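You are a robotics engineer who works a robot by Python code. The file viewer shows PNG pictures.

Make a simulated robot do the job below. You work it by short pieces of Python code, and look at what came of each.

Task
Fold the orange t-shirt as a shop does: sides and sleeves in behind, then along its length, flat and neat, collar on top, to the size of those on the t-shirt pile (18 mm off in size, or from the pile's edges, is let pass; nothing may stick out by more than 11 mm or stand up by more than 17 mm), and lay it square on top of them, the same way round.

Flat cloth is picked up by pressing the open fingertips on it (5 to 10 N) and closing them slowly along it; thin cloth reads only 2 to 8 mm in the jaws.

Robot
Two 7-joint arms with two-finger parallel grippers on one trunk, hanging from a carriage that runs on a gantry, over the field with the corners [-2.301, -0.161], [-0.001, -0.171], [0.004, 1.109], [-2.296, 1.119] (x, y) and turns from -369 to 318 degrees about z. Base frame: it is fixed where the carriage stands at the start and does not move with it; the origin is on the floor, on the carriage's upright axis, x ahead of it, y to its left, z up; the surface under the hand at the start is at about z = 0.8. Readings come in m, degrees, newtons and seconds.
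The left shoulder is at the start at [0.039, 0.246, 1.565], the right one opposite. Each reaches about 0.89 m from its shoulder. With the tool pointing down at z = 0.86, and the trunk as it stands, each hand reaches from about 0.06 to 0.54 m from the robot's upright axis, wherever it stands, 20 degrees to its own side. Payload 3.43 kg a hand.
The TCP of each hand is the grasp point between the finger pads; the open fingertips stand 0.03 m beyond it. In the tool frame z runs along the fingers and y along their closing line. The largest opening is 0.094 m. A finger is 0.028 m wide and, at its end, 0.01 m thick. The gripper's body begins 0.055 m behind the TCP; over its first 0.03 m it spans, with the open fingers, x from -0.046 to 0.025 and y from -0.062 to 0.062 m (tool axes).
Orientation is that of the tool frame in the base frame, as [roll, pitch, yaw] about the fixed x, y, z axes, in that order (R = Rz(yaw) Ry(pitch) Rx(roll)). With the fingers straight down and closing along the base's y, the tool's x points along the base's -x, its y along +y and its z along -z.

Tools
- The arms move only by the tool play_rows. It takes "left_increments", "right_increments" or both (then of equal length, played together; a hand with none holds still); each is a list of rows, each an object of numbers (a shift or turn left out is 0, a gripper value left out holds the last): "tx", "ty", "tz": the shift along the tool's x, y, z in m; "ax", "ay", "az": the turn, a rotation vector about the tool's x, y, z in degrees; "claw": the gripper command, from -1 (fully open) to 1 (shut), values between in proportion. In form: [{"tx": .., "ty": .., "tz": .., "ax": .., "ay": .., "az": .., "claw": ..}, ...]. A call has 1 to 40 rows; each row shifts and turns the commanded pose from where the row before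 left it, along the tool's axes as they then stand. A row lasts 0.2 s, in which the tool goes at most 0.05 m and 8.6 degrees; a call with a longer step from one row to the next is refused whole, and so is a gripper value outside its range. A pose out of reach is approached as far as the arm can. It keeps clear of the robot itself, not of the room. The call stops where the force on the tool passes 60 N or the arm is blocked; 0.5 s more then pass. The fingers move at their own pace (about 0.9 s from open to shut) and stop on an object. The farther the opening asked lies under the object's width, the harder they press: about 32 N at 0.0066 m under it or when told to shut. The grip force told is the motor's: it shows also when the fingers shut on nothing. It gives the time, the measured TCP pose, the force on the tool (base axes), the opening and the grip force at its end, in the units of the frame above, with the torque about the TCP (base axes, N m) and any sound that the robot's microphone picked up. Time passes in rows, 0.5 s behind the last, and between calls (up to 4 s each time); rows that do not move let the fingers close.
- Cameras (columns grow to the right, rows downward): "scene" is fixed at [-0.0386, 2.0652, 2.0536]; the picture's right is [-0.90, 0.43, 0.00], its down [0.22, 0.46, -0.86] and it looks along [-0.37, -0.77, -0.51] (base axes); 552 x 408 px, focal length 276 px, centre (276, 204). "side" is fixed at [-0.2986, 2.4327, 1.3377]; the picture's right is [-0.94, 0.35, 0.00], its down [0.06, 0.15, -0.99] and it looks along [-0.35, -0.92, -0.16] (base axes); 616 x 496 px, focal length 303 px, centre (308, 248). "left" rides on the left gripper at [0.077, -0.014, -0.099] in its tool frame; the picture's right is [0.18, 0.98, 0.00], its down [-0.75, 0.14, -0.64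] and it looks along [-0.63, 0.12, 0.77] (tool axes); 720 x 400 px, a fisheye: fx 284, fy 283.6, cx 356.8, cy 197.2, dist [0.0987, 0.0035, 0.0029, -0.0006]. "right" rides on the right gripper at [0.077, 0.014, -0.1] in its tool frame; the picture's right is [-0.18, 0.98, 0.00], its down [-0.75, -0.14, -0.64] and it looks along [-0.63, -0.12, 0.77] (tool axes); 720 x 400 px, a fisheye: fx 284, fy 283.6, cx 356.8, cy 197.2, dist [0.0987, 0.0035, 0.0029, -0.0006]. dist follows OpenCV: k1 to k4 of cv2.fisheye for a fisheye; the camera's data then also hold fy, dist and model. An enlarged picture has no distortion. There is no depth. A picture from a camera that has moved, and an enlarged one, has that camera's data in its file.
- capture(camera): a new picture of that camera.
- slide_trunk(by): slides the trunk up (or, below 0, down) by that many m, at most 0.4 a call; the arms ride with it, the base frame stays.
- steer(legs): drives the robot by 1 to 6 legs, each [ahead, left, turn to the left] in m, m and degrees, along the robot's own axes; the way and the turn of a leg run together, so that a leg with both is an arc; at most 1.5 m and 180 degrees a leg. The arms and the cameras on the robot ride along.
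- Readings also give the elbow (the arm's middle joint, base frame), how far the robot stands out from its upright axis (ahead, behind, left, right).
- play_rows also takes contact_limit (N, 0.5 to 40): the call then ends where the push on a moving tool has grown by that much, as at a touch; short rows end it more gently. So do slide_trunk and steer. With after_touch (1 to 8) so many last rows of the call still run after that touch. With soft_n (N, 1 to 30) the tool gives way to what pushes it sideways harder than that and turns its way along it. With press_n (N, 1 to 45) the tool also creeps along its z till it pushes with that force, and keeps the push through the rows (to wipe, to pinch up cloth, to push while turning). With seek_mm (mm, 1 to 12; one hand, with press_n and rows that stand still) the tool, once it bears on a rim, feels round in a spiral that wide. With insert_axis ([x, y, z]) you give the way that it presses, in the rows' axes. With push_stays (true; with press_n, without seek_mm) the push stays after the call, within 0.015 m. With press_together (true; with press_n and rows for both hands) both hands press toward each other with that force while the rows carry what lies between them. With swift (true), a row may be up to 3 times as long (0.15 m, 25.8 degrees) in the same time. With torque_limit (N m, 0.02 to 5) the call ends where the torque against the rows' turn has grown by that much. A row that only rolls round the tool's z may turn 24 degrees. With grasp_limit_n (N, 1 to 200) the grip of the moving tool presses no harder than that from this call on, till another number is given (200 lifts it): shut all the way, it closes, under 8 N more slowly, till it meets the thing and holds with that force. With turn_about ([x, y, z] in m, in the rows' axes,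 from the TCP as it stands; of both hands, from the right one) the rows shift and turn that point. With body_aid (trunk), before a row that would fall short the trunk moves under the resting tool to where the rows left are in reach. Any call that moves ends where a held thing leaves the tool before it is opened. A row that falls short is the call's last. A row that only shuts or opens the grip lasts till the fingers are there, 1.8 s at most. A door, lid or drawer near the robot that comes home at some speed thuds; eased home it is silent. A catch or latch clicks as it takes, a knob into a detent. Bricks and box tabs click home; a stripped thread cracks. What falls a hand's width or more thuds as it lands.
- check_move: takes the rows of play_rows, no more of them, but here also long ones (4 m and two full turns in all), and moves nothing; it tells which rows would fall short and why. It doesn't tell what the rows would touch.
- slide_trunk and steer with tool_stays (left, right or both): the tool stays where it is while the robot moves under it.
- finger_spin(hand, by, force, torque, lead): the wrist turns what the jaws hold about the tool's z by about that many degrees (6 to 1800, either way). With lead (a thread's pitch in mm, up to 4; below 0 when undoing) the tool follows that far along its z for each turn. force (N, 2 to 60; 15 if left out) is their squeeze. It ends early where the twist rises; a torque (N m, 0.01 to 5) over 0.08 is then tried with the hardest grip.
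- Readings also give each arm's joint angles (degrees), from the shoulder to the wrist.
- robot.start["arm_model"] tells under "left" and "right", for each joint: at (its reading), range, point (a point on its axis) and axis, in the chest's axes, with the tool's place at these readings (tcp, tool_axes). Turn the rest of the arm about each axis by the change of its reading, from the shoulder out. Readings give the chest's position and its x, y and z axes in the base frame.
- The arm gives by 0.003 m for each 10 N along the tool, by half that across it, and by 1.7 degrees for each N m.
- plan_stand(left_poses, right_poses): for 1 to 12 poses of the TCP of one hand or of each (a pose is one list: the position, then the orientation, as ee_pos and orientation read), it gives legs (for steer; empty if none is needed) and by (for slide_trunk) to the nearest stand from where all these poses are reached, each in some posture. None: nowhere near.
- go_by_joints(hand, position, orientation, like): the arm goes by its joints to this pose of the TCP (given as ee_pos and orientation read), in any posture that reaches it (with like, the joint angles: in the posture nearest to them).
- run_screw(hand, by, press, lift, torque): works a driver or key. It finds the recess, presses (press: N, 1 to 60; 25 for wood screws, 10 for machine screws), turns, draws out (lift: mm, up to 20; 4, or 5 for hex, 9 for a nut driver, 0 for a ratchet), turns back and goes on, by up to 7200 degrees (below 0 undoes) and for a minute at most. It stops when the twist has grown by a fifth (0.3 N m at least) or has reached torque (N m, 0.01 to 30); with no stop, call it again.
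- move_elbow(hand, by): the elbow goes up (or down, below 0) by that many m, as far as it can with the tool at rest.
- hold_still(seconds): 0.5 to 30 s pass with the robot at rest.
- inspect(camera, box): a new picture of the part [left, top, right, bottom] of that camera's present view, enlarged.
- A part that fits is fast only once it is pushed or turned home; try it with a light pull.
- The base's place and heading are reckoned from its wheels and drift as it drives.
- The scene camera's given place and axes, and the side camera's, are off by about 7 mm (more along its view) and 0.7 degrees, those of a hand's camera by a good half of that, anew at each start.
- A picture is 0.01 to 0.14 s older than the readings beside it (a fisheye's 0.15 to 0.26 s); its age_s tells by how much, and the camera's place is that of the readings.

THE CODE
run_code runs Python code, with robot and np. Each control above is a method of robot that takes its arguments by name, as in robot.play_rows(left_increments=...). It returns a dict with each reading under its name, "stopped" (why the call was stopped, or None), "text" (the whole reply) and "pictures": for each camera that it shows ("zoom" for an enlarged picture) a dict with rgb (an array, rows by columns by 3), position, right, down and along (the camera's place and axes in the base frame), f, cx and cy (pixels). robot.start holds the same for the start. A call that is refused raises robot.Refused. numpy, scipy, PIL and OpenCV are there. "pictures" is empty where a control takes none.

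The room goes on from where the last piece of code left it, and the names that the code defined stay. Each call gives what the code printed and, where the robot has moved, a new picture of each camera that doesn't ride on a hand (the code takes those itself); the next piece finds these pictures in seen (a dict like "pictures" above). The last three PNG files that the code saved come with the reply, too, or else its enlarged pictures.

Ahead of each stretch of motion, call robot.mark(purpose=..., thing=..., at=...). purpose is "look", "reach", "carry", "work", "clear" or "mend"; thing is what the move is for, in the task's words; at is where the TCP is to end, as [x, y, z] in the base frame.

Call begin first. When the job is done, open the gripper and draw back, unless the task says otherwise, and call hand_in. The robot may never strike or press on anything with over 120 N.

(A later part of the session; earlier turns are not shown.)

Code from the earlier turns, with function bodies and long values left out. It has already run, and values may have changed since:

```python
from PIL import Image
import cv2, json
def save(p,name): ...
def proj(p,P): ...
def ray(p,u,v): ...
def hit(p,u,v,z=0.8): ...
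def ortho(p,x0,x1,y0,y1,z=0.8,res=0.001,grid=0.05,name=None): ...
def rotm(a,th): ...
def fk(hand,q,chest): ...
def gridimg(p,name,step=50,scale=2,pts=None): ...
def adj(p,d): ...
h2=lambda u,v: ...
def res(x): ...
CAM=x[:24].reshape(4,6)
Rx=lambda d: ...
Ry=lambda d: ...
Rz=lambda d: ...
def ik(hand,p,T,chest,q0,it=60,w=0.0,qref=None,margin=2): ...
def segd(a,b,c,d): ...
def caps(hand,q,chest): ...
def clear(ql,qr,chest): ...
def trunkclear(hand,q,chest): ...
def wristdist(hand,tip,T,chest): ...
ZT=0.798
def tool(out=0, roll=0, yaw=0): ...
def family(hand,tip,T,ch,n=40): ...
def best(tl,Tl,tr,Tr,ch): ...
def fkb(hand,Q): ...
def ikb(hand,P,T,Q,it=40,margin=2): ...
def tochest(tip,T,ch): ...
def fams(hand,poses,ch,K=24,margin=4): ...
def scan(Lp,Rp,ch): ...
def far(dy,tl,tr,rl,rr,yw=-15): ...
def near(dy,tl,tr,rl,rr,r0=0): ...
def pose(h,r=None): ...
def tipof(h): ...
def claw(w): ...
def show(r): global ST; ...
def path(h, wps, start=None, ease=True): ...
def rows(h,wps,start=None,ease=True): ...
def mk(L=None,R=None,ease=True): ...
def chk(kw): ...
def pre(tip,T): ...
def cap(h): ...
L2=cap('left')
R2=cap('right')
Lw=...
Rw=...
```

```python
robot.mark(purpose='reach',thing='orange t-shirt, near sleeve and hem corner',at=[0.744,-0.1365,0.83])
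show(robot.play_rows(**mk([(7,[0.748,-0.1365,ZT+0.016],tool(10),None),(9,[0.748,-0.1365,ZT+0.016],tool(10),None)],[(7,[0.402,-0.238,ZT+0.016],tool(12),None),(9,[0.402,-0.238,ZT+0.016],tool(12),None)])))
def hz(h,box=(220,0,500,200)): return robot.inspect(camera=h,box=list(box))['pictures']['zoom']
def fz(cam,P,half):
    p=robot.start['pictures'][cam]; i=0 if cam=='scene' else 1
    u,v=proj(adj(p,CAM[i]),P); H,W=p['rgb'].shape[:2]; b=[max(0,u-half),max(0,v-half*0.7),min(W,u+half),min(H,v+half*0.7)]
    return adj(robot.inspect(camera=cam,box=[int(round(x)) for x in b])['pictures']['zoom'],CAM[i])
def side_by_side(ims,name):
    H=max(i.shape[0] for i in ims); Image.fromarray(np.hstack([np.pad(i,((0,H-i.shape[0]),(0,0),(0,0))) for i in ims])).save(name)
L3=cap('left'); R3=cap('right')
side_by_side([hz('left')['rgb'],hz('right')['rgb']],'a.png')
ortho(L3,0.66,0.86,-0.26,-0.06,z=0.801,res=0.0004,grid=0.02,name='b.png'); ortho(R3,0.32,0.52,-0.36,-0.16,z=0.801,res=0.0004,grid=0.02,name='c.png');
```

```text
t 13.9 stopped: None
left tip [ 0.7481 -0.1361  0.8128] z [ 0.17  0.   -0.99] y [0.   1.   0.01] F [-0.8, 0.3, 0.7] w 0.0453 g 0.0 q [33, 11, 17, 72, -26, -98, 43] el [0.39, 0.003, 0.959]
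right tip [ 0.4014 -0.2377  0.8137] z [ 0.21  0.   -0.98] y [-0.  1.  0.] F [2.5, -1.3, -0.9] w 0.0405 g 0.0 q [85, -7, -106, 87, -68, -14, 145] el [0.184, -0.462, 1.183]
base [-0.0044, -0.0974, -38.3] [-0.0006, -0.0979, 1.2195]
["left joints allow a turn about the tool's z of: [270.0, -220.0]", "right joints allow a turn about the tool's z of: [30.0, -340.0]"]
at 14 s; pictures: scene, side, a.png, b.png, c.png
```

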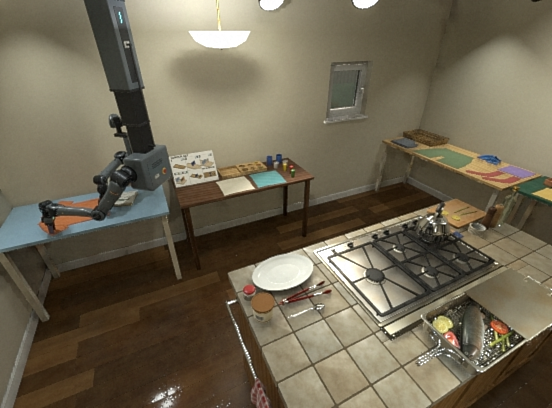

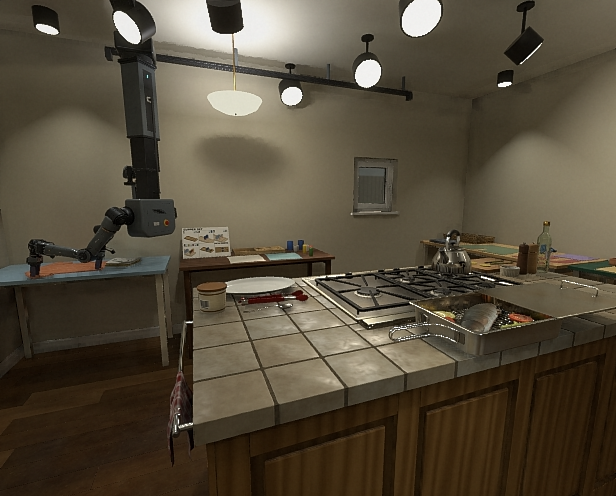

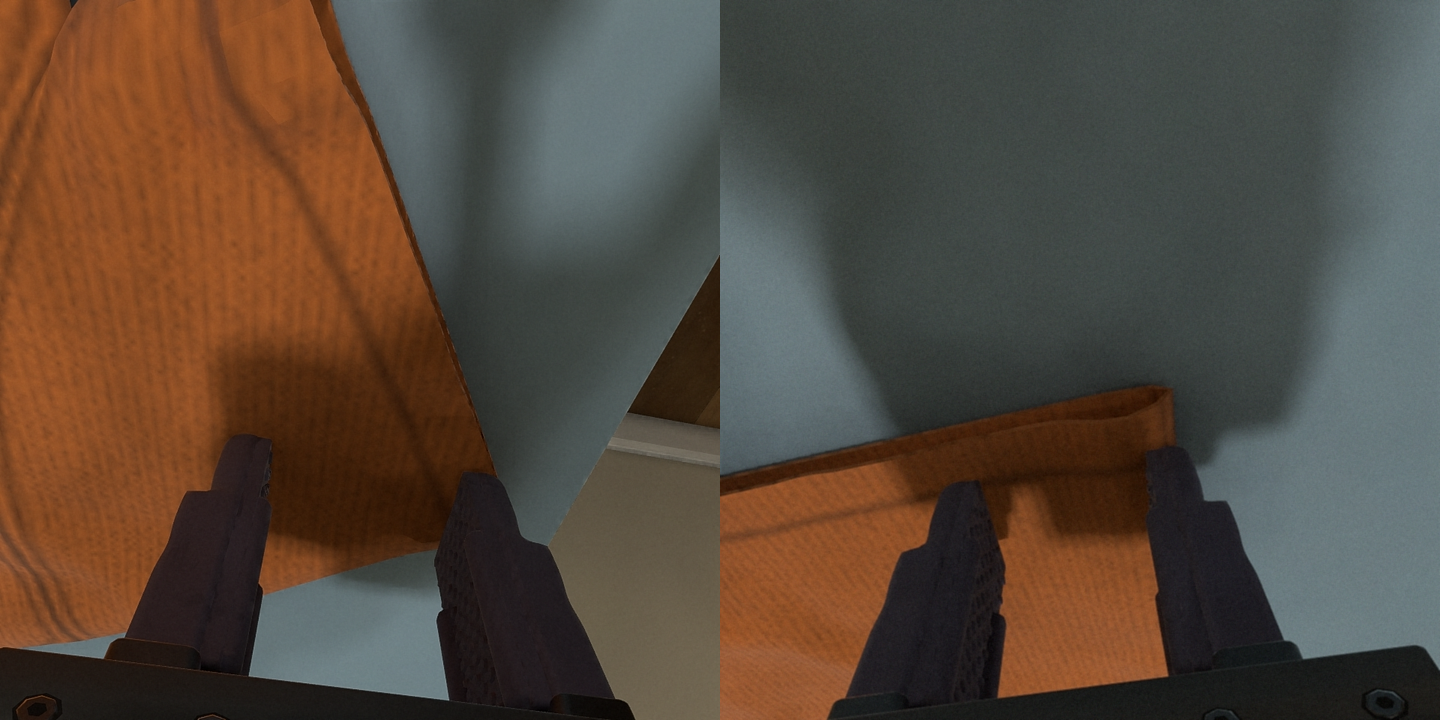

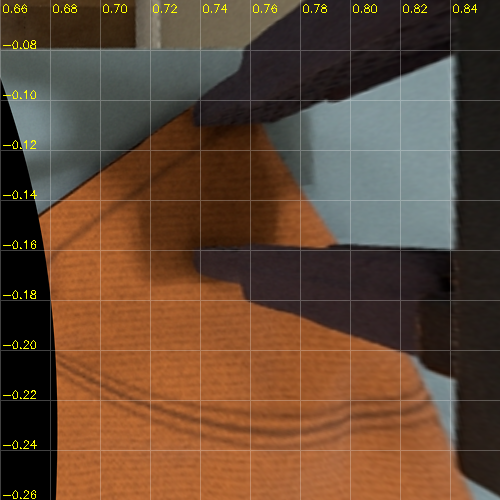

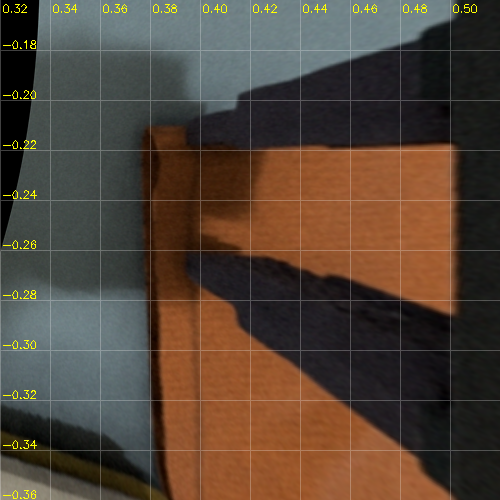

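```python
def pinch_rows(w0,n_wait=7,n=6):
    return [{} if False else {'tx':0.0} for _ in range(n_wait)]+[{'claw':claw(w)} for w in np.linspace(w0,0.014,n+1)[1:]]+[{'claw':1.0},{'claw':1.0},{'claw':1.0}]
robot.mark(purpose='work',thing='orange t-shirt, pinch near side',at=[0.744,-0.1365,0.829])
show(robot.play_rows(left_increments=pinch_rows(0.045,n=5),right_increments=pinch_rows(0.0405,n=5),press_n=7))
side_by_side([hz('left')['rgb'],hz('right')['rgb']],'a.png')
save(fz('scene',[0.6,-0.3,0.82],50),'b.png')
```

```text
t 23.9 stopped: None
left tip [ 0.7518 -0.1368  0.8047] z [ 0.18  0.   -0.98] y [0. 1. 0.] F [-1.6, 1.4, 6.9] w 0.0039 g 8.4 q [33, 12, 16, 71, -25, -96, 43] el [0.39, 0.006, 0.958]
right tip [ 0.4058 -0.2376  0.8048] z [ 0.21 -0.   -0.98] y [-0.  1. -0.] F [3.2, 0.2, 7.7] w 0.0055 g 5.5 q [84, -8, -106, 86, -67, -15, 144] el [0.184, -0.46, 1.176]
base [-0.0044, -0.0974, -38.3] [0.0002, -0.0982, 1.2196]
["left joints allow a turn about the tool's z of: [270.0, -230.0]", "right joints allow a turn about the tool's z of: [40.0, -340.0]"]
at 24 s; pictures: scene, side, a.png, b.png
```

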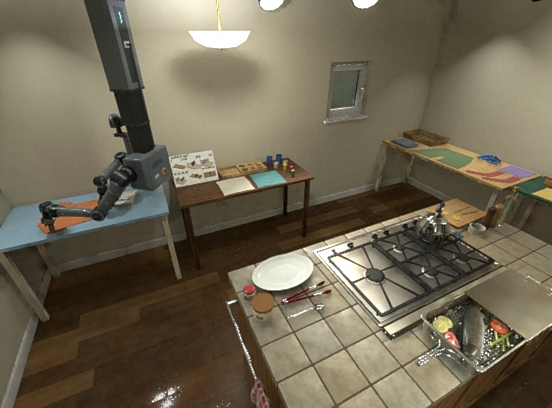

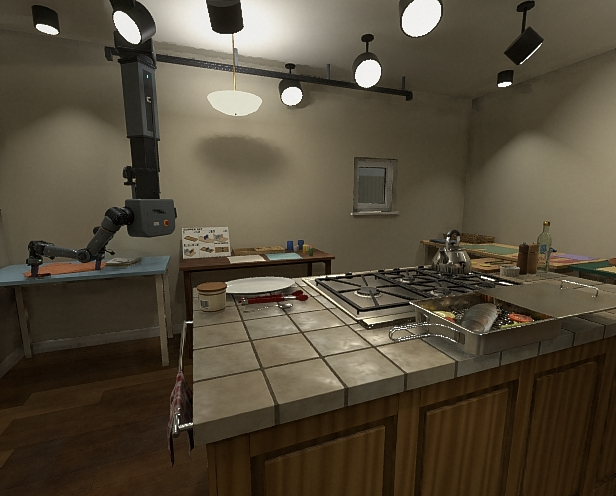

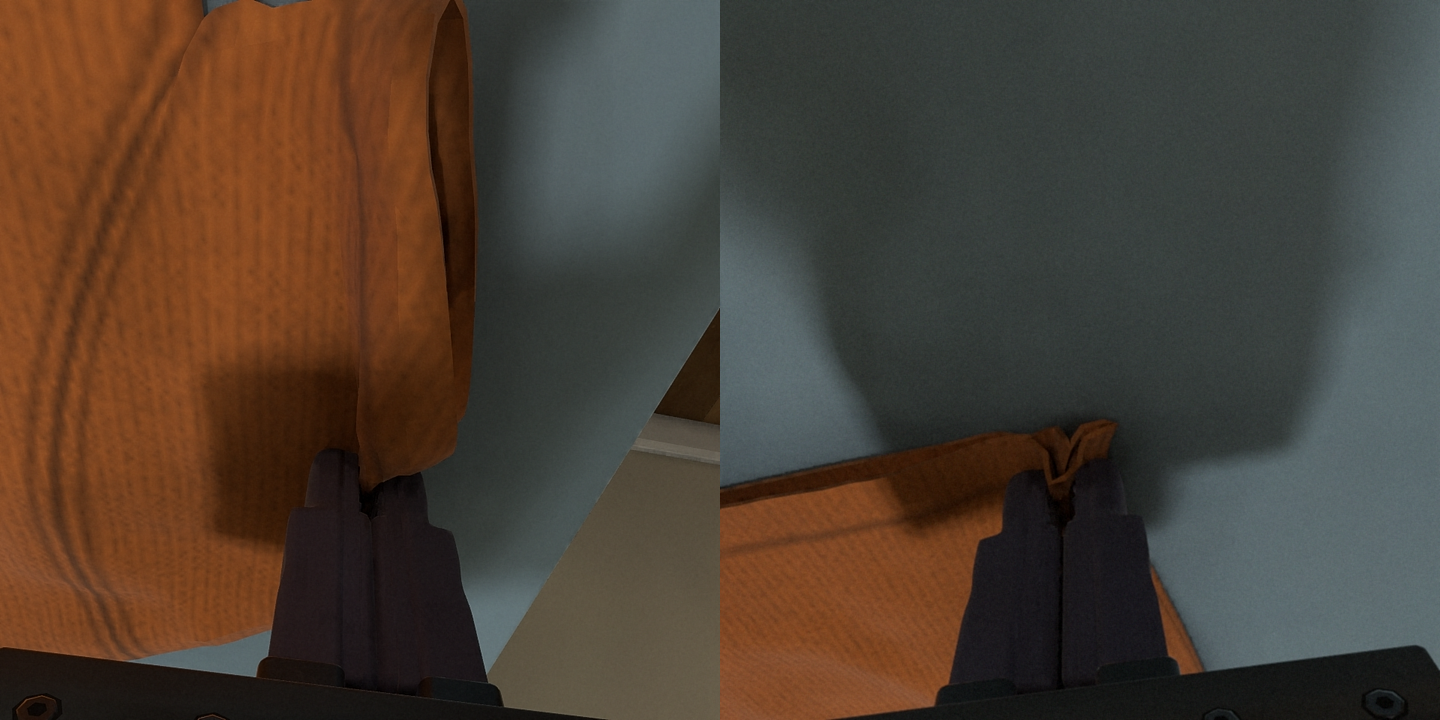

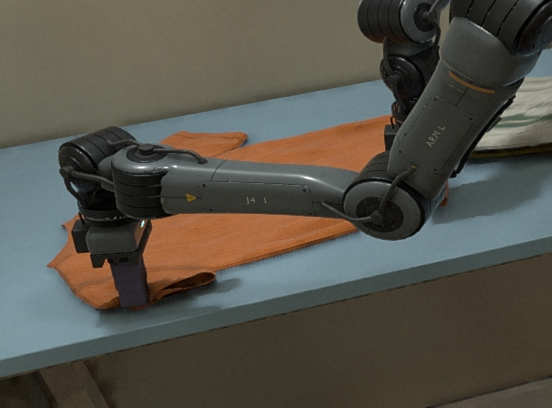

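```python
ZT=0.800
Lw=[(3,[0.757,-0.118,ZT+0.022],tool(11),None),(14,[0.764,-0.003,ZT+0.040],tool(14),None),(16,[0.764,-0.003,ZT+0.040],tool(14),None)]
Rw=[(3,[0.411,-0.218,ZT+0.015],tool(13),None),(14,[0.418,-0.098,ZT+0.022],tool(17,3),None),(16,[0.418,-0.098,ZT+0.022],tool(17,3),None)]
kw=mk(Lw,Rw); r=robot.check_move(**kw); print(r['text'])
if 'every row' in r['text']:
    robot.mark(purpose='work',thing='orange t-shirt, draw near side out for the fold',at=[0.757,-0.003,0.869])
    show(robot.play_rows(**kw))
    L4=cap('left'); R4=cap('right')
    Image.fromarray(np.vstack([L4['rgb'],R4['rgb']])).save('a.png')
    s4=fz('scene',[0.6,-0.25,0.82],55); d4=fz('side',[0.6,-0.25,0.84],60)
    side_by_side([s4['rgb'],d4['rgb']],'b.png')
    side_by_side([ortho(L4,0.62,0.95,-0.60,0.05,z=0.803),ortho(R4,0.3,0.62,-0.60,0.05,z=0.803)],'c.png')
```

```text
every row is in reach
t 27.3 stopped: None
left tip [ 0.7613 -0.0022  0.8368] z [ 0.24 -0.   -0.97] y [-0.  1. -0.] F [0.0, -1.4, 0.5] w 0.0039 g 8.0 q [27, 13, 34, 83, -31, -100, 31] el [0.376, 0.04, 0.941]
right tip [ 0.4169 -0.0987  0.8187] z [ 0.29  0.05 -0.96] y [0.   1.   0.05] F [5.2, 0.9, -1.3] w 0.0051 g 4.0 q [78, -24, -101, 77, -71, -23, 150] el [0.208, -0.367, 1.149]
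base [-0.0044, -0.0974, -38.3] [-0.0007, -0.098, 1.2196]
["left joints allow a turn about the tool's z of: [30.0, -220.0]", "right joints allow a turn about the tool's z of: [30.0, -250.0]"]
at 27 s; pictures: scene, side, a.png, b.png, c.png
```

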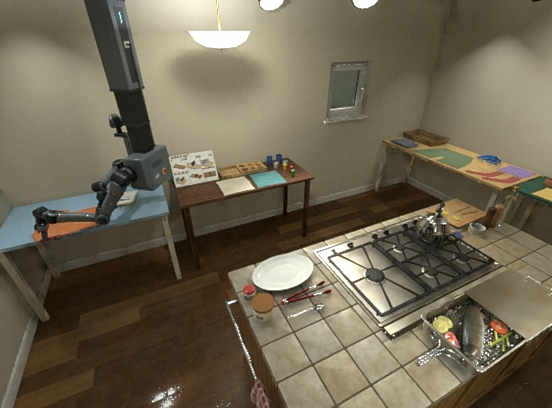

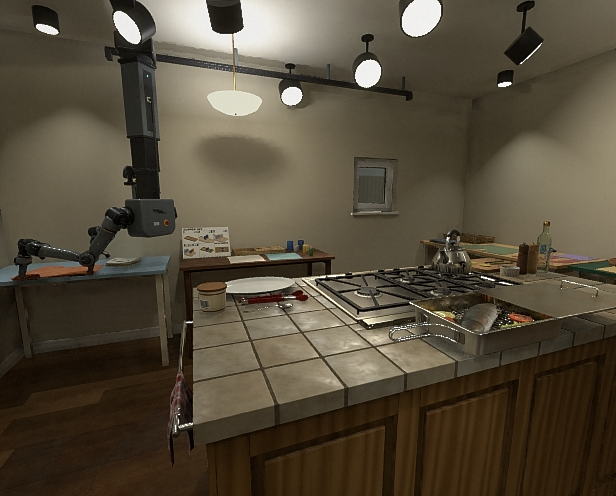

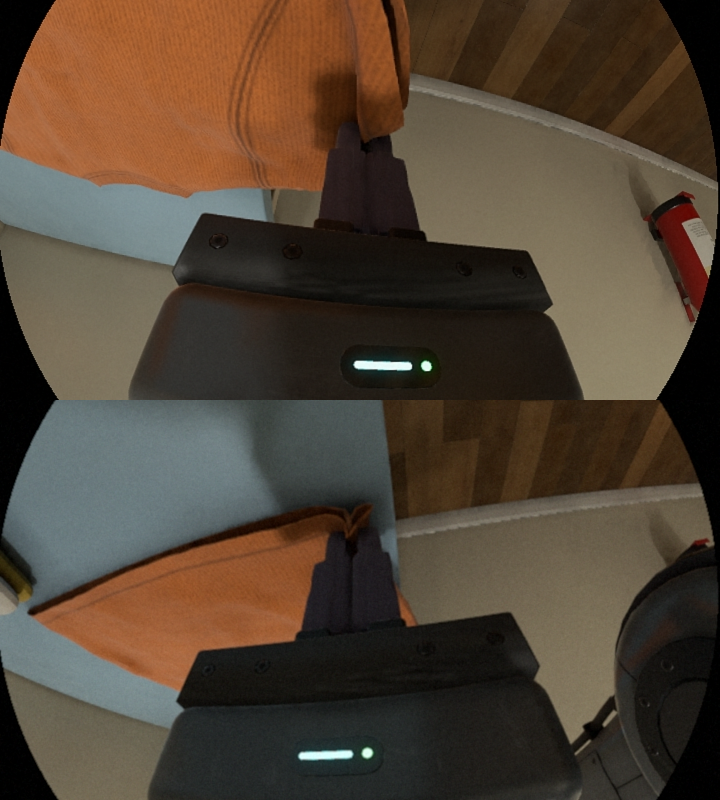

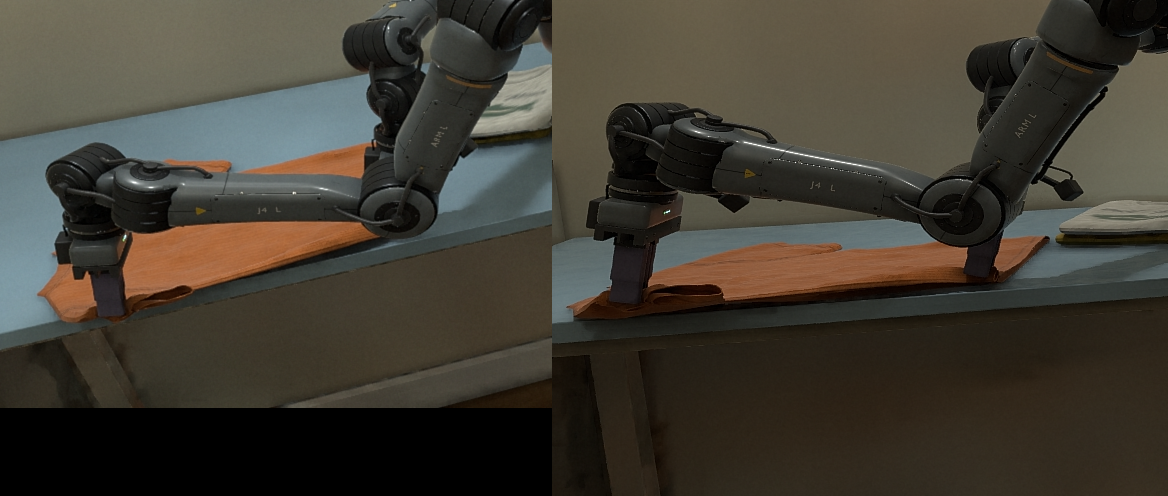

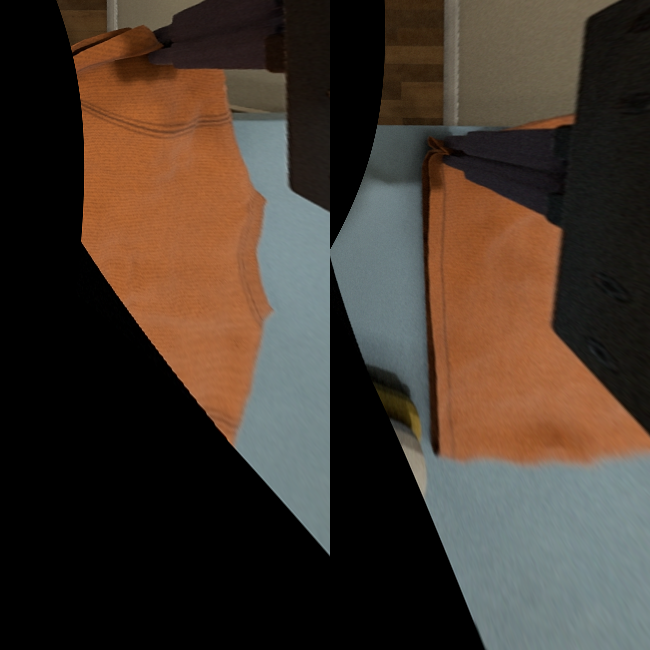

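```python
Lw=[(5,[0.764,-0.040,ZT+0.083],tool(16,5),None),(10,[0.767,-0.11,ZT+0.103],tool(20,14),None),(15,[0.770,-0.175,ZT+0.075],tool(24,25),None),(20,[0.772,-0.215,ZT+0.038],tool(26,33),None),(22,[0.772,-0.215,ZT+0.038],tool(26,33),None)]
Rw=[(5,[0.418,-0.099,ZT+0.036],tool(17,14),None),(10,[0.418,-0.108,ZT+0.043],tool(16,28),None),(15,[0.419,-0.122,ZT+0.040],tool(14,42),None),(20,[0.419,-0.135,ZT+0.033],tool(13,52),None),(22,[0.419,-0.135,ZT+0.033],tool(13,52),None)]
kw=mk(Lw,Rw); r=robot.check_move(**kw); print(r['text'])
def look(P=(0.6,-0.25,0.82),half=55):
    global LC,RC,SC,DC
    LC=cap('left'); RC=cap('right')
    Image.fromarray(np.vstack([LC['rgb'],RC['rgb']])).save('a.png')
    SC=fz('scene',P,half); DC=fz('side',P,half+5)
    side_by_side([SC['rgb'],DC['rgb']],'b.png')
if 'every row' in r['text']:
    robot.mark(purpose='work',thing='orange t-shirt, fold near side and sleeve in',at=[0.759,-0.23,0.861])
    show(robot.play_rows(**kw)); look()
    ortho(SC,0.3,0.95,-0.55,0.0,z=0.805,name='c.png')
```

```text
every row is in reach
t 32.1 stopped: None
left tip [ 0.7724 -0.2148  0.8368] z [ 0.44  0.49 -0.75] y [0.   0.84 0.54] F [-0.7, 0.5, 0.1] w 0.0039 g 7.8 q [54, 16, -38, 45, -19, -96, 60] el [0.452, -0.045, 1.047]
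right tip [ 0.4193 -0.1346  0.8326] z [ 0.22  0.77 -0.6 ] y [-0.    0.62  0.79] F [4.4, -0.4, -0.2] w 0.0035 g 32.1 q [61, 7, -88, 82, -45, 9, 125] el [0.109, -0.508, 1.058]
base [-0.0044, -0.0974, -38.3] [-0.0007, -0.0978, 1.2198]
["left joints allow a turn about the tool's z of: [270.0, -180.0]", "right joints allow a turn about the tool's z of: [70.0, -340.0]"]
at 32 s; pictures: scene, side, a.png, b.png, c.png
```

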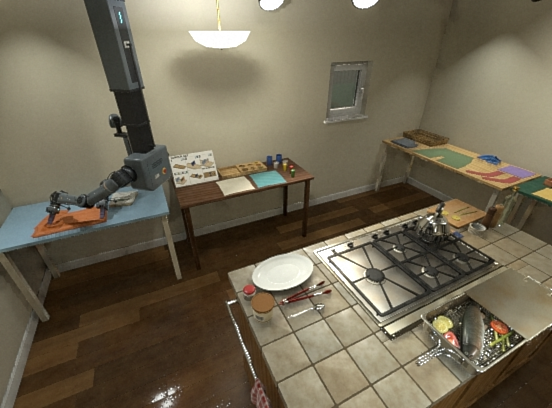

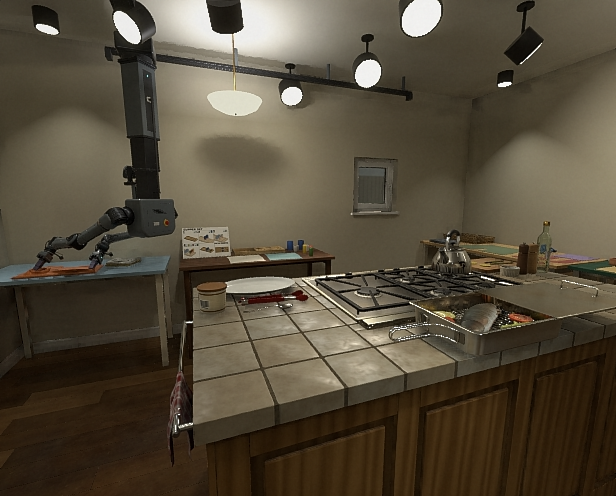

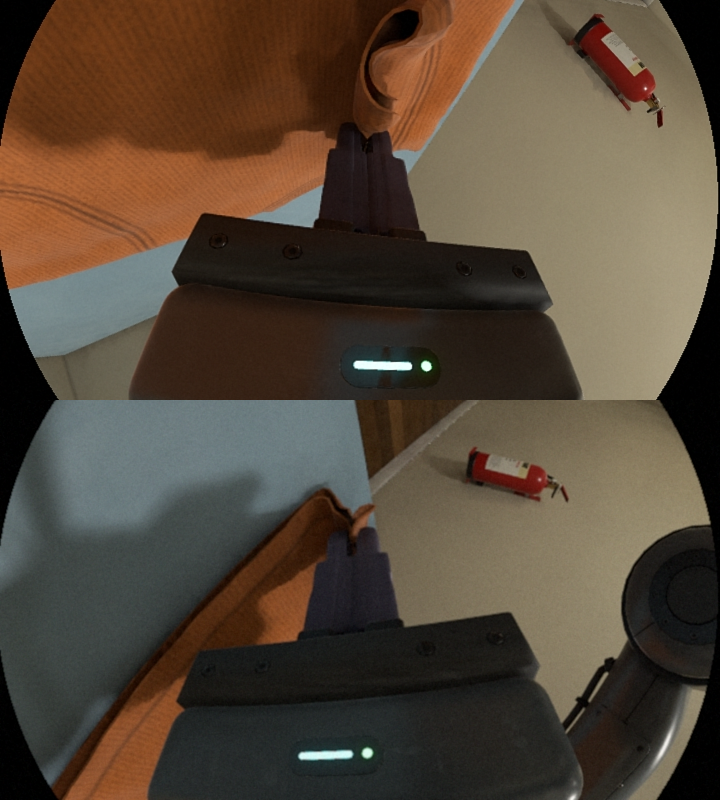

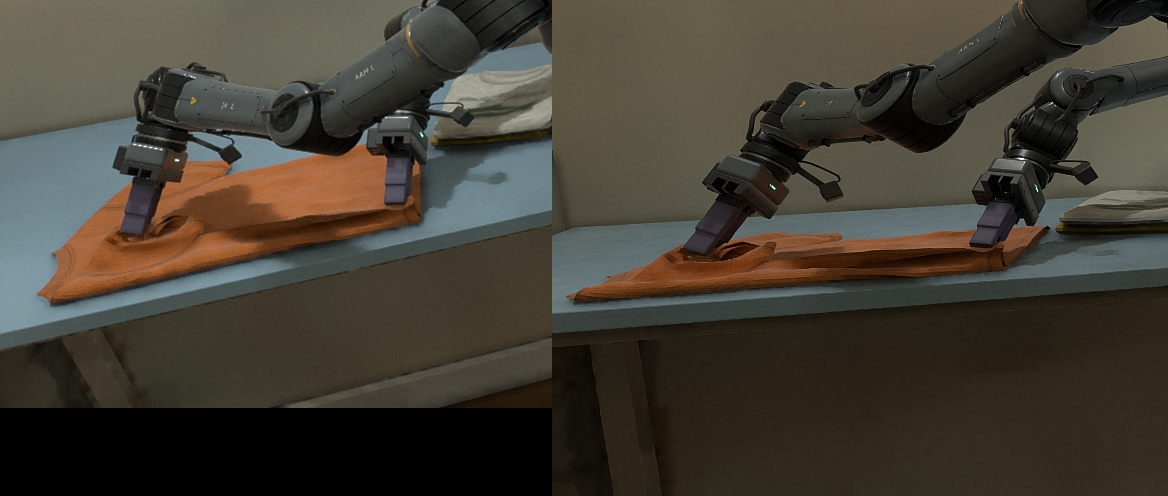

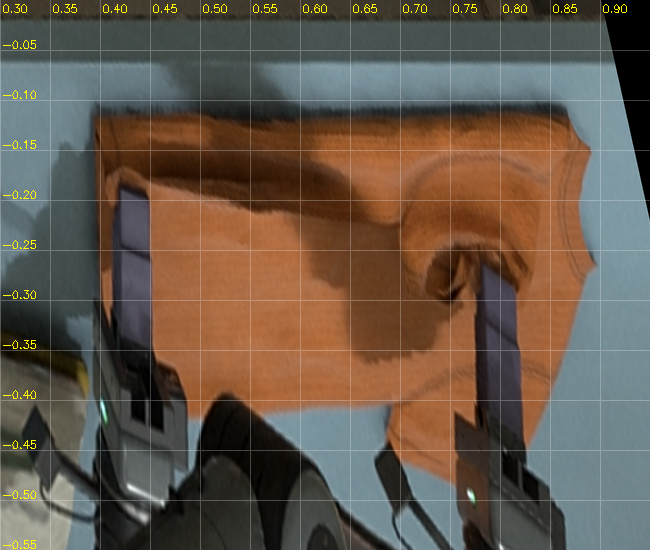

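```python
def planeview(p,o,ux,uy,W,H,res=0.0004,name=None,grid=0.02,lab=None):
    # o: top-left point; ux right, uy down
    o=np.array(o,float);ux=np.array(ux,float);uy=np.array(uy,float)
    a,b=np.meshgrid(np.arange(0,W,res),np.arange(0,H,res)); P=o+a[...,None]*ux+b[...,None]*uy
    uv=proj(p,P).astype(np.float32); im=cv2.remap(np.ascontiguousarray(p['rgb']),uv[...,0],uv[...,1],cv2.INTER_CUBIC)
    ov=im.copy(); ia=int(np.abs(ux).argmax()); ib=int(np.abs(uy).argmax())
    for g in np.arange(0,W,grid): cv2.line(ov,(int(g/res),0),(int(g/res),im.shape[0]),(255,255,255),1)
    for g in np.arange(0,H,grid): cv2.line(ov,(0,int(g/res)),(im.shape[1],int(g/res)),(255,255,255),1)
    im=cv2.addWeighted(im,0.75,ov,0.25,0)
    for g in np.arange(0,W,grid): cv2.putText(im,'%.2f'%((o+g*ux)[ia] if lab is None else g),(int(g/res)+2,12),0,0.36,(255,255,0),1)
    for g in np.arange(grid,H,grid): cv2.putText(im,'%.2f'%((o+g*uy)[ib] if lab is None else g),(2,int(g/res)-2),0,0.36,(255,255,0),1)
    if name: Image.fromarray(im).save(name)
    return im
zr=hz('right',(200,20,460,200)); zl=hz('left',(300,0,560,200))
side_by_side([zl['rgb'],zr['rgb']],'a.png')
planeview(zr,[0.396,-0.08,0.86],[0,-1,0],[0,0,-1],0.16,0.08,res=0.0002,grid=0.01,name='b.png')
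s=fz('scene',[0.77,-0.2,0.82],22); d=fz('side',[0.77,-0.2,0.82],25); s2=fz('scene',[0.5,-0.17,0.82],22); d2=fz('side',[0.5,-0.17,0.82],25)
Image.fromarray(np.vstack([np.hstack([s['rgb'],s2['rgb']]),np.hstack([d['rgb'][60:-60,32:-32],d2['rgb'][60:-60,32:-32]])])).save('c.png')
```

```text
at 32 s; pictures: a.png, b.png, c.png
```

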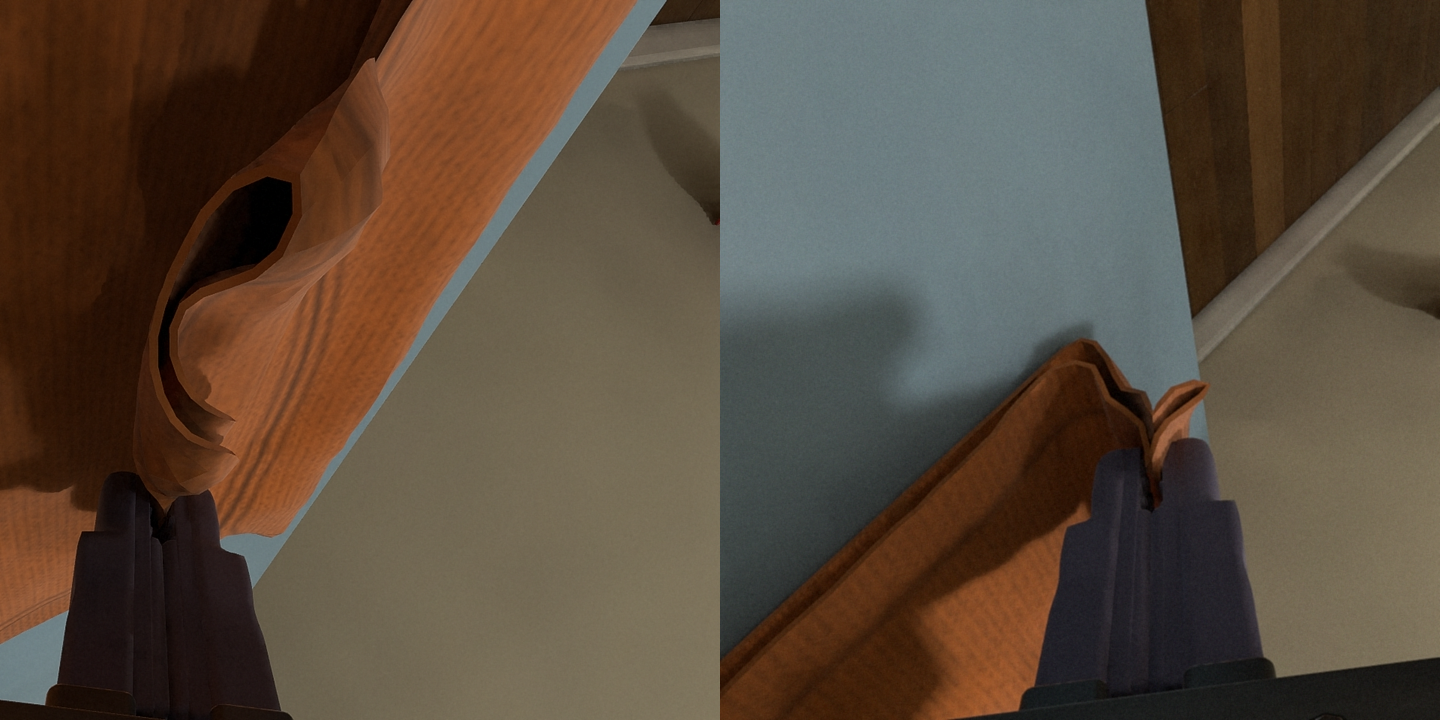

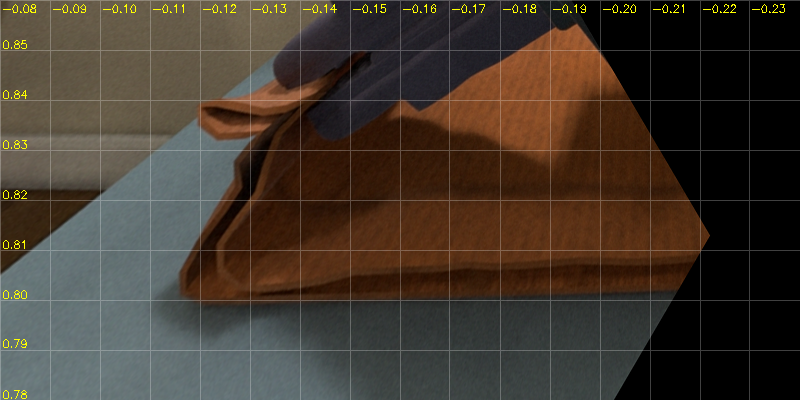

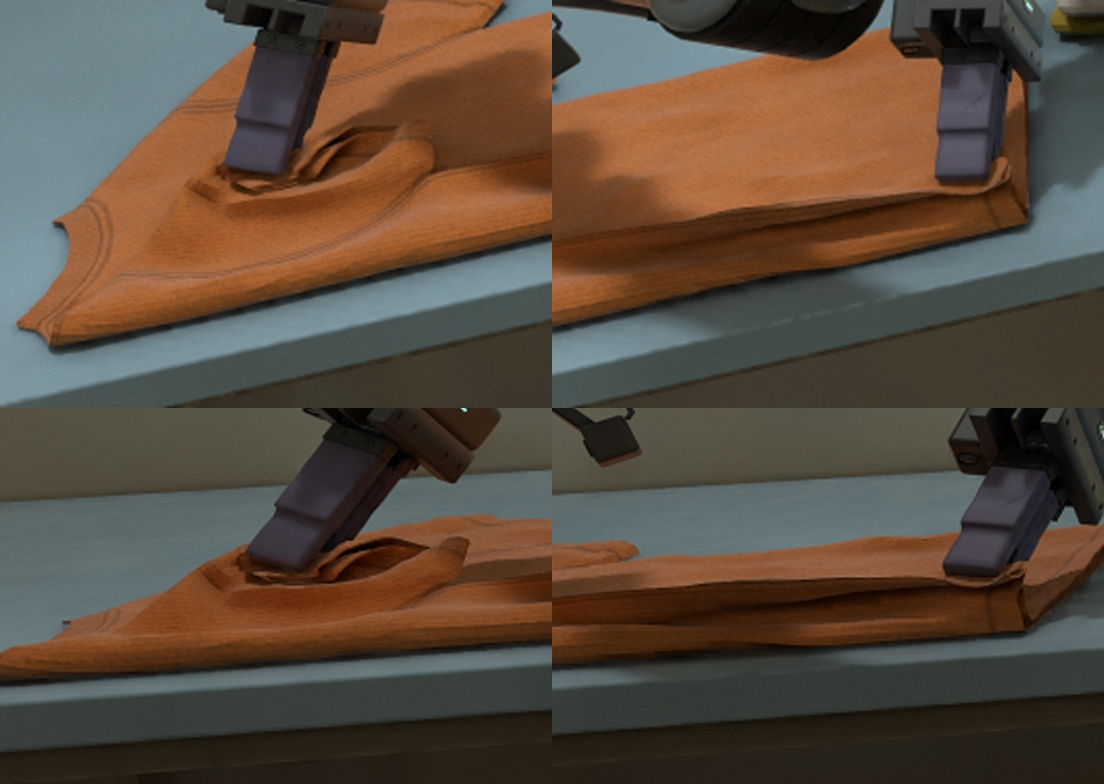

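```python
Lw=[(8,[0.772,-0.226,ZT+0.028],tool(26,33),None),(10,[0.772,-0.226,ZT+0.028],tool(26,33),None)]
Rw=[(4,[0.4195,-0.154,ZT+0.031],tool(13,52),None),(8,[0.420,-0.170,ZT+0.024],tool(13,52),None),(10,[0.420,-0.170,ZT+0.024],tool(13,52),None)]
kw=mk(Lw,Rw); r=robot.check_move(**kw); print(r['text'])
def close4(P1,P2,name='c.png',h=22):
    s=fz('scene',P1,h); d=fz('side',P1,h+3); s2=fz('scene',P2,h); d2=fz('side',P2,h+3)
    Image.fromarray(np.vstack([np.hstack([s['rgb'],s2['rgb']]),np.hstack([d['rgb'][60:-60,32:-32],d2['rgb'][60:-60,32:-32]])])).save(name)
if 'every row' in r['text']:
    show(robot.play_rows(**kw))
    zr=hz('right',(200,20,460,200)); RC=cap('right'); LC=cap('left')
    planeview(zr,[0.396,-0.08,0.86],[0,-1,0],[0,0,-1],0.16,0.08,res=0.0002,grid=0.01,name='a.png')
    SC=fz('scene',(0.62,-0.27,0.82),50); ortho(SC,0.3,0.95,-0.55,0.0,z=0.803,name='b.png')
    close4([0.77,-0.2,0.82],[0.5,-0.17,0.82])
```

```text
every row is in reach
t 34.3 stopped: None
left tip [ 0.7722 -0.2266  0.8281] z [ 0.44  0.49 -0.75] y [0.   0.84 0.54] F [-0.9, 1.5, 0.3] w 0.0039 g 7.6 q [56, 14, -40, 40, -17, -93, 60] el [0.449, -0.061, 1.055]
right tip [ 0.4197 -0.17    0.8245] z [ 0.22  0.77 -0.6 ] y [-0.    0.62  0.79] F [2.9, 0.2, -0.1] w 0.0035 g 32.0 q [62, 10, -89, 81, -45, 13, 122] el [0.099, -0.523, 1.063]
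base [-0.0044, -0.0974, -38.3] [-0.0006, -0.0979, 1.22]
["left joints allow a turn about the tool's z of: [260.0, -170.0]", "right joints allow a turn about the tool's z of: [70.0, -340.0]"]
at 34 s; pictures: scene, side, a.png, b.png, c.png
```

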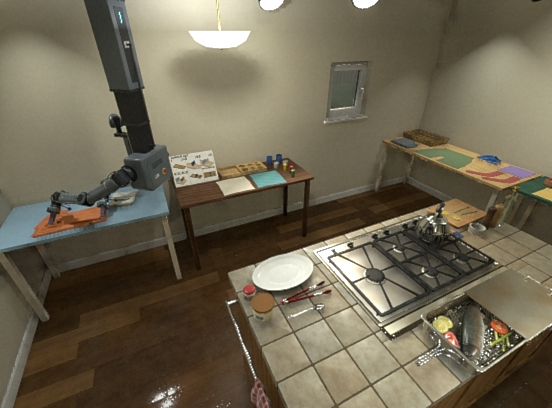

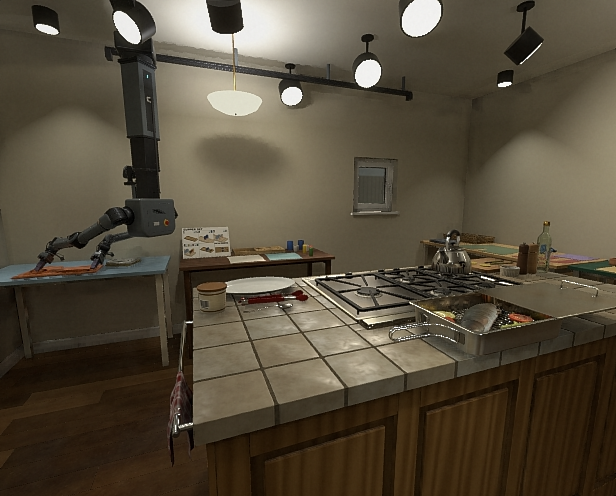

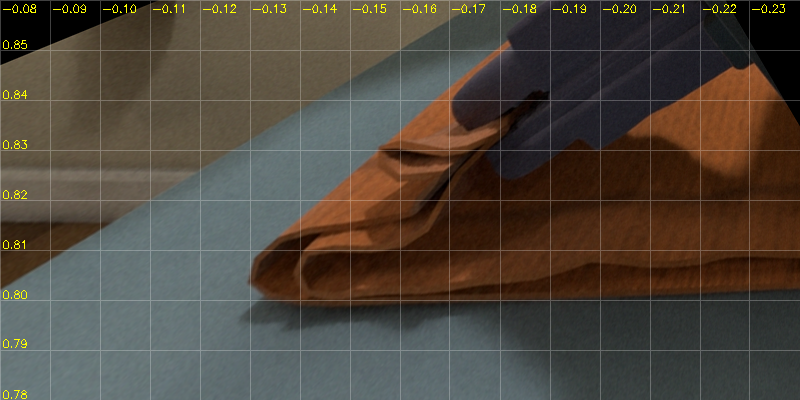

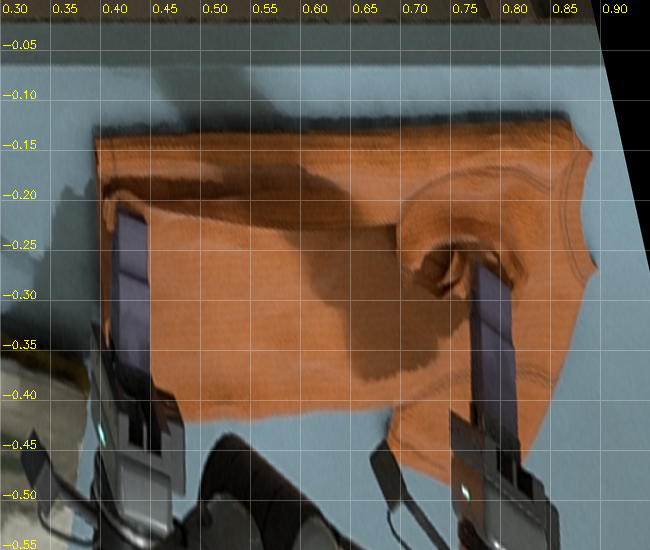

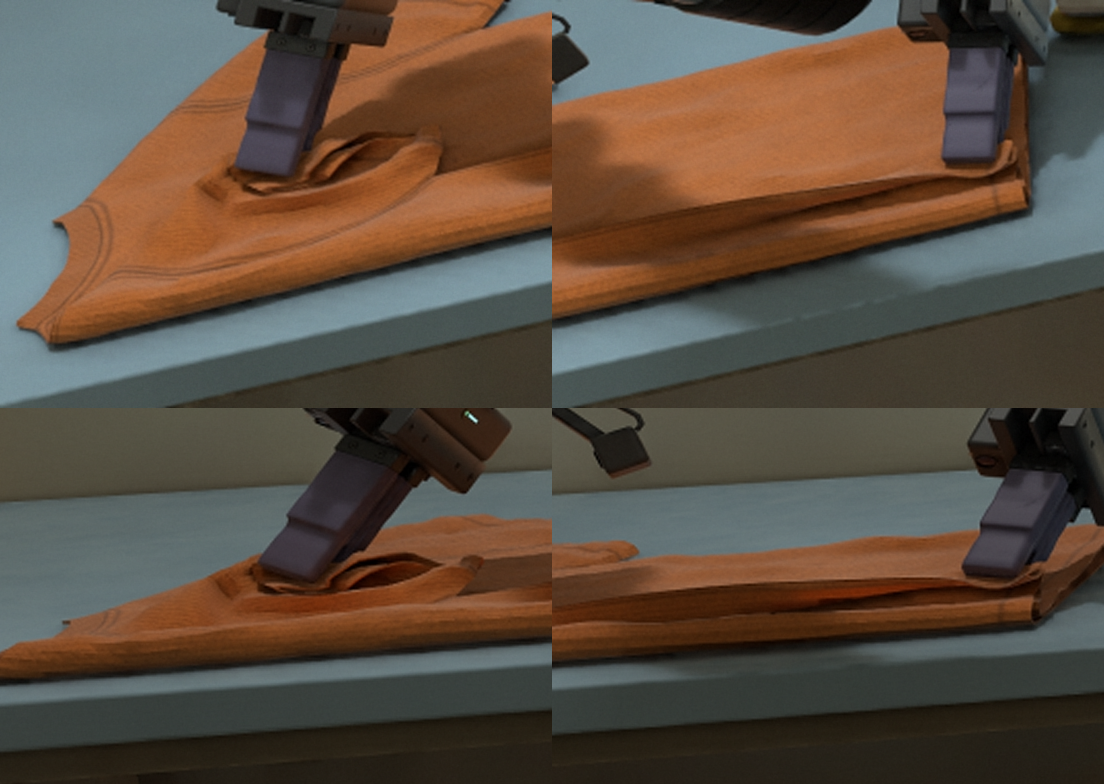

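```python
def off(h,d):
    p,T=pose(h); return tipof(h)+T@np.array(d),T
robot.mark(purpose='clear',thing='orange t-shirt, let go of near side',at=[0.76,-0.30,0.92])
Lw=[(1,*off('left',[0,0.001,-0.001]),0.016),(4,*off('left',[0,0.010,-0.008]),0.05),(6,*off('left',[0,0.010,-0.008]),0.05)]
Rw=[(1,*off('right',[0,0.002,0]),0.014),(4,*off('right',[0,0.017,-0.003]),0.04),(6,*off('right',[0,0.017,-0.003]),0.04)]
show(robot.play_rows(**mk(Lw,Rw)))
side_by_side([hz('left',(260,0,560,220))['rgb'],hz('right',(200,20,460,200))['rgb']],'a.png')
close4([0.77,-0.2,0.82],[0.5,-0.17,0.82])
```

```text
t 35.6 stopped: None
left tip [ 0.7685 -0.2213  0.8397] z [ 0.44  0.49 -0.75] y [0.   0.84 0.54] F [-0.2, 1.6, -0.3] w 0.0499 g 0.0 q [54, 15, -38, 45, -18, -96, 60] el [0.451, -0.048, 1.047]
right tip [ 0.4192 -0.1619  0.839 ] z [ 0.22  0.77 -0.6 ] y [0.   0.62 0.79] F [3.1, -0.1, 0.8] w 0.0403 g 0.0 q [63, 10, -88, 83, -46, 11, 125] el [0.101, -0.523, 1.067]
base [-0.0044, -0.0974, -38.3] [-0.0006, -0.0978, 1.22]
["left joints allow a turn about the tool's z of: [270.0, -180.0]", "right joints allow a turn about the tool's z of: [70.0, -340.0]"]
at 36 s; pictures: scene, side, a.png, c.png
```

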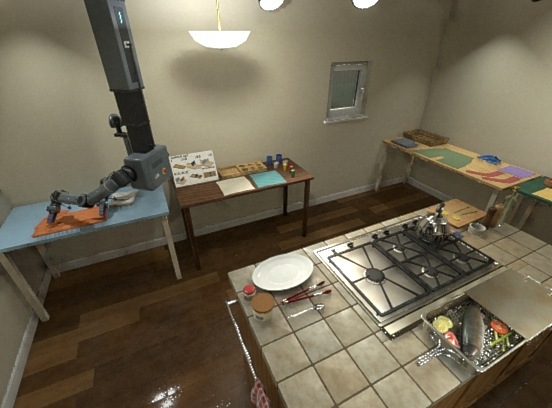

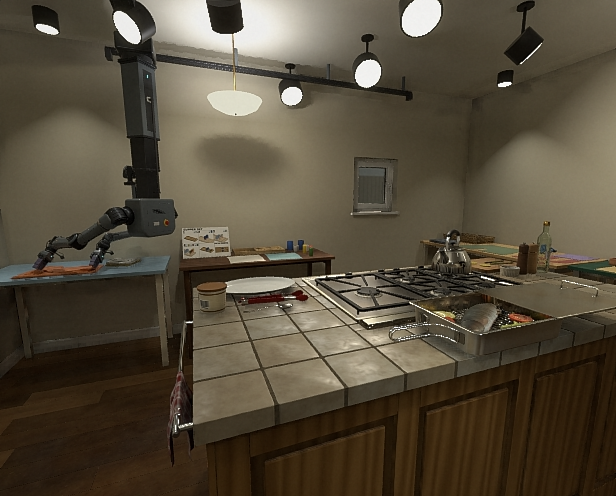

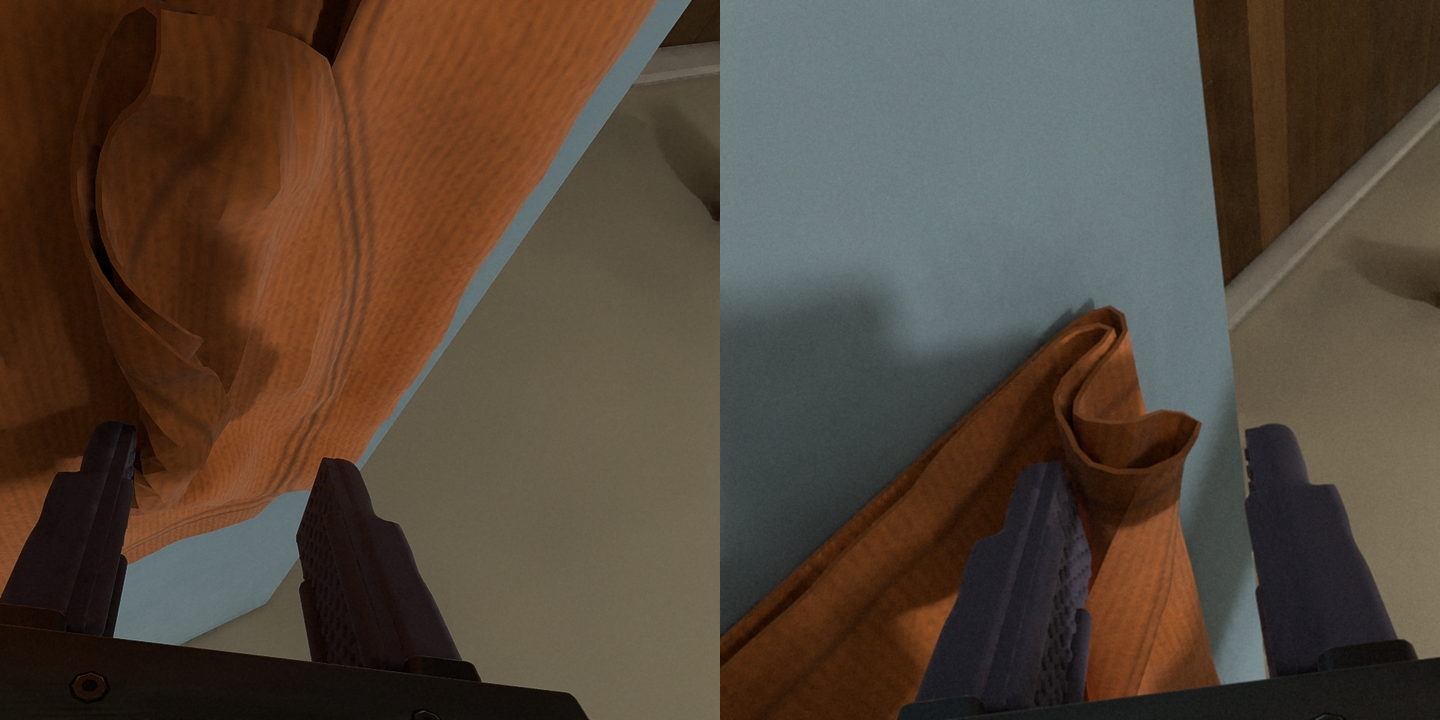

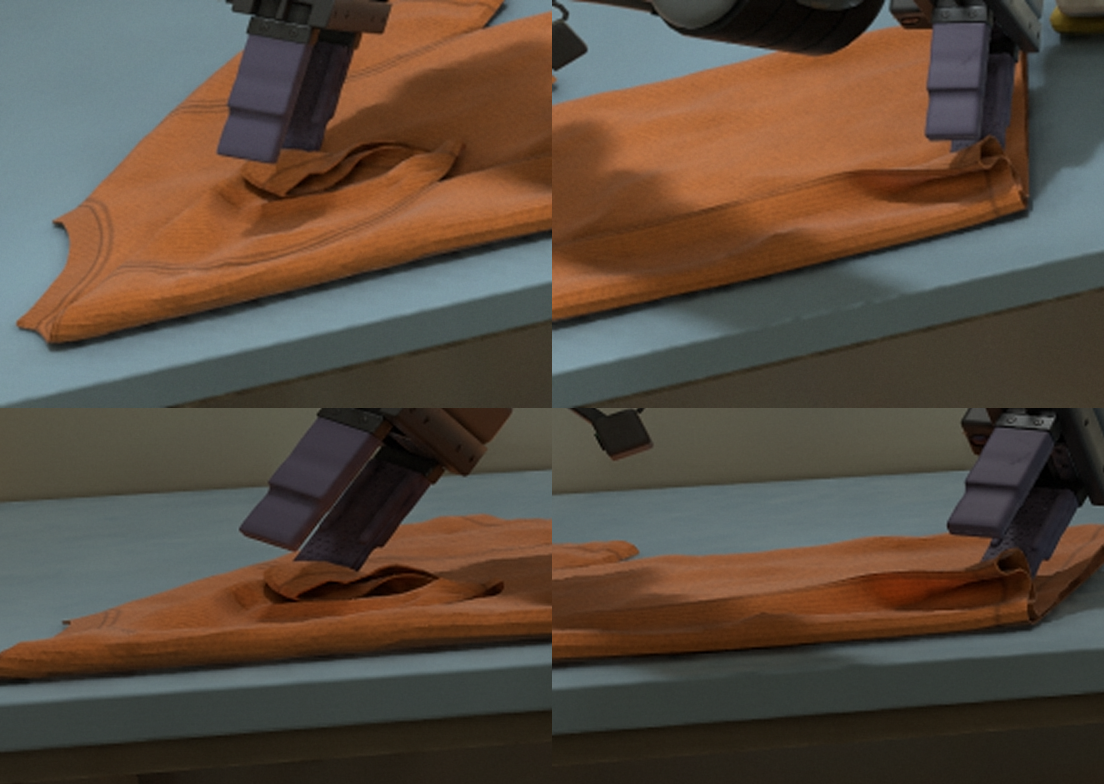

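```python
Lw=[(5,tipof('left')+[0,-0.028,0.004],tool(26,28),None),(8,tipof('left')+[0,-0.028,0.004],tool(26,28),None)]
Rw=[(5,tipof('right')+[0,-0.040,-0.002],tool(13,45),None),(8,tipof('right')+[0,-0.040,-0.002],tool(13,45),None)]
kw=mk(Lw,Rw); r=robot.check_move(**kw); print(r['text'])
if 'every row' in r['text']:
    show(robot.play_rows(**kw))
    zl=hz('left',(260,0,560,220)); zr=hz('right',(240,20,500,200))
    side_by_side([zl['rgb'],zr['rgb']],'a.png')
    planeview(zr,[0.396,-0.08,0.86],[0,-1,0],[0,0,-1],0.16,0.08,res=0.0002,grid=0.01,name='b.png')
    close4([0.77,-0.2,0.82],[0.5,-0.17,0.82])
```

```text
every row is in reach
t 37.3 stopped: None
left tip [ 0.7684 -0.2505  0.8436] z [ 0.44  0.43 -0.79] y [-0.    0.88  0.47] F [-0.2, 0.3, 0.6] w 0.0499 g 0.0 q [57, 13, -37, 42, -17, -94, 60] el [0.448, -0.066, 1.057]
right tip [ 0.4191 -0.2017  0.8374] z [ 0.23  0.69 -0.68] y [-0.    0.7   0.71] F [1.6, -0.8, -0.6] w 0.0403 g 0.1 q [66, 12, -88, 84, -49, 9, 124] el [0.099, -0.538, 1.086]
base [-0.0044, -0.0974, -38.3] [-0.0008, -0.0978, 1.22]
["left joints allow a turn about the tool's z of: [270.0, -170.0]", "right joints allow a turn about the tool's z of: [60.0, -340.0]"]
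at 37 s; pictures: scene, side, a.png, b.png, c.png
```

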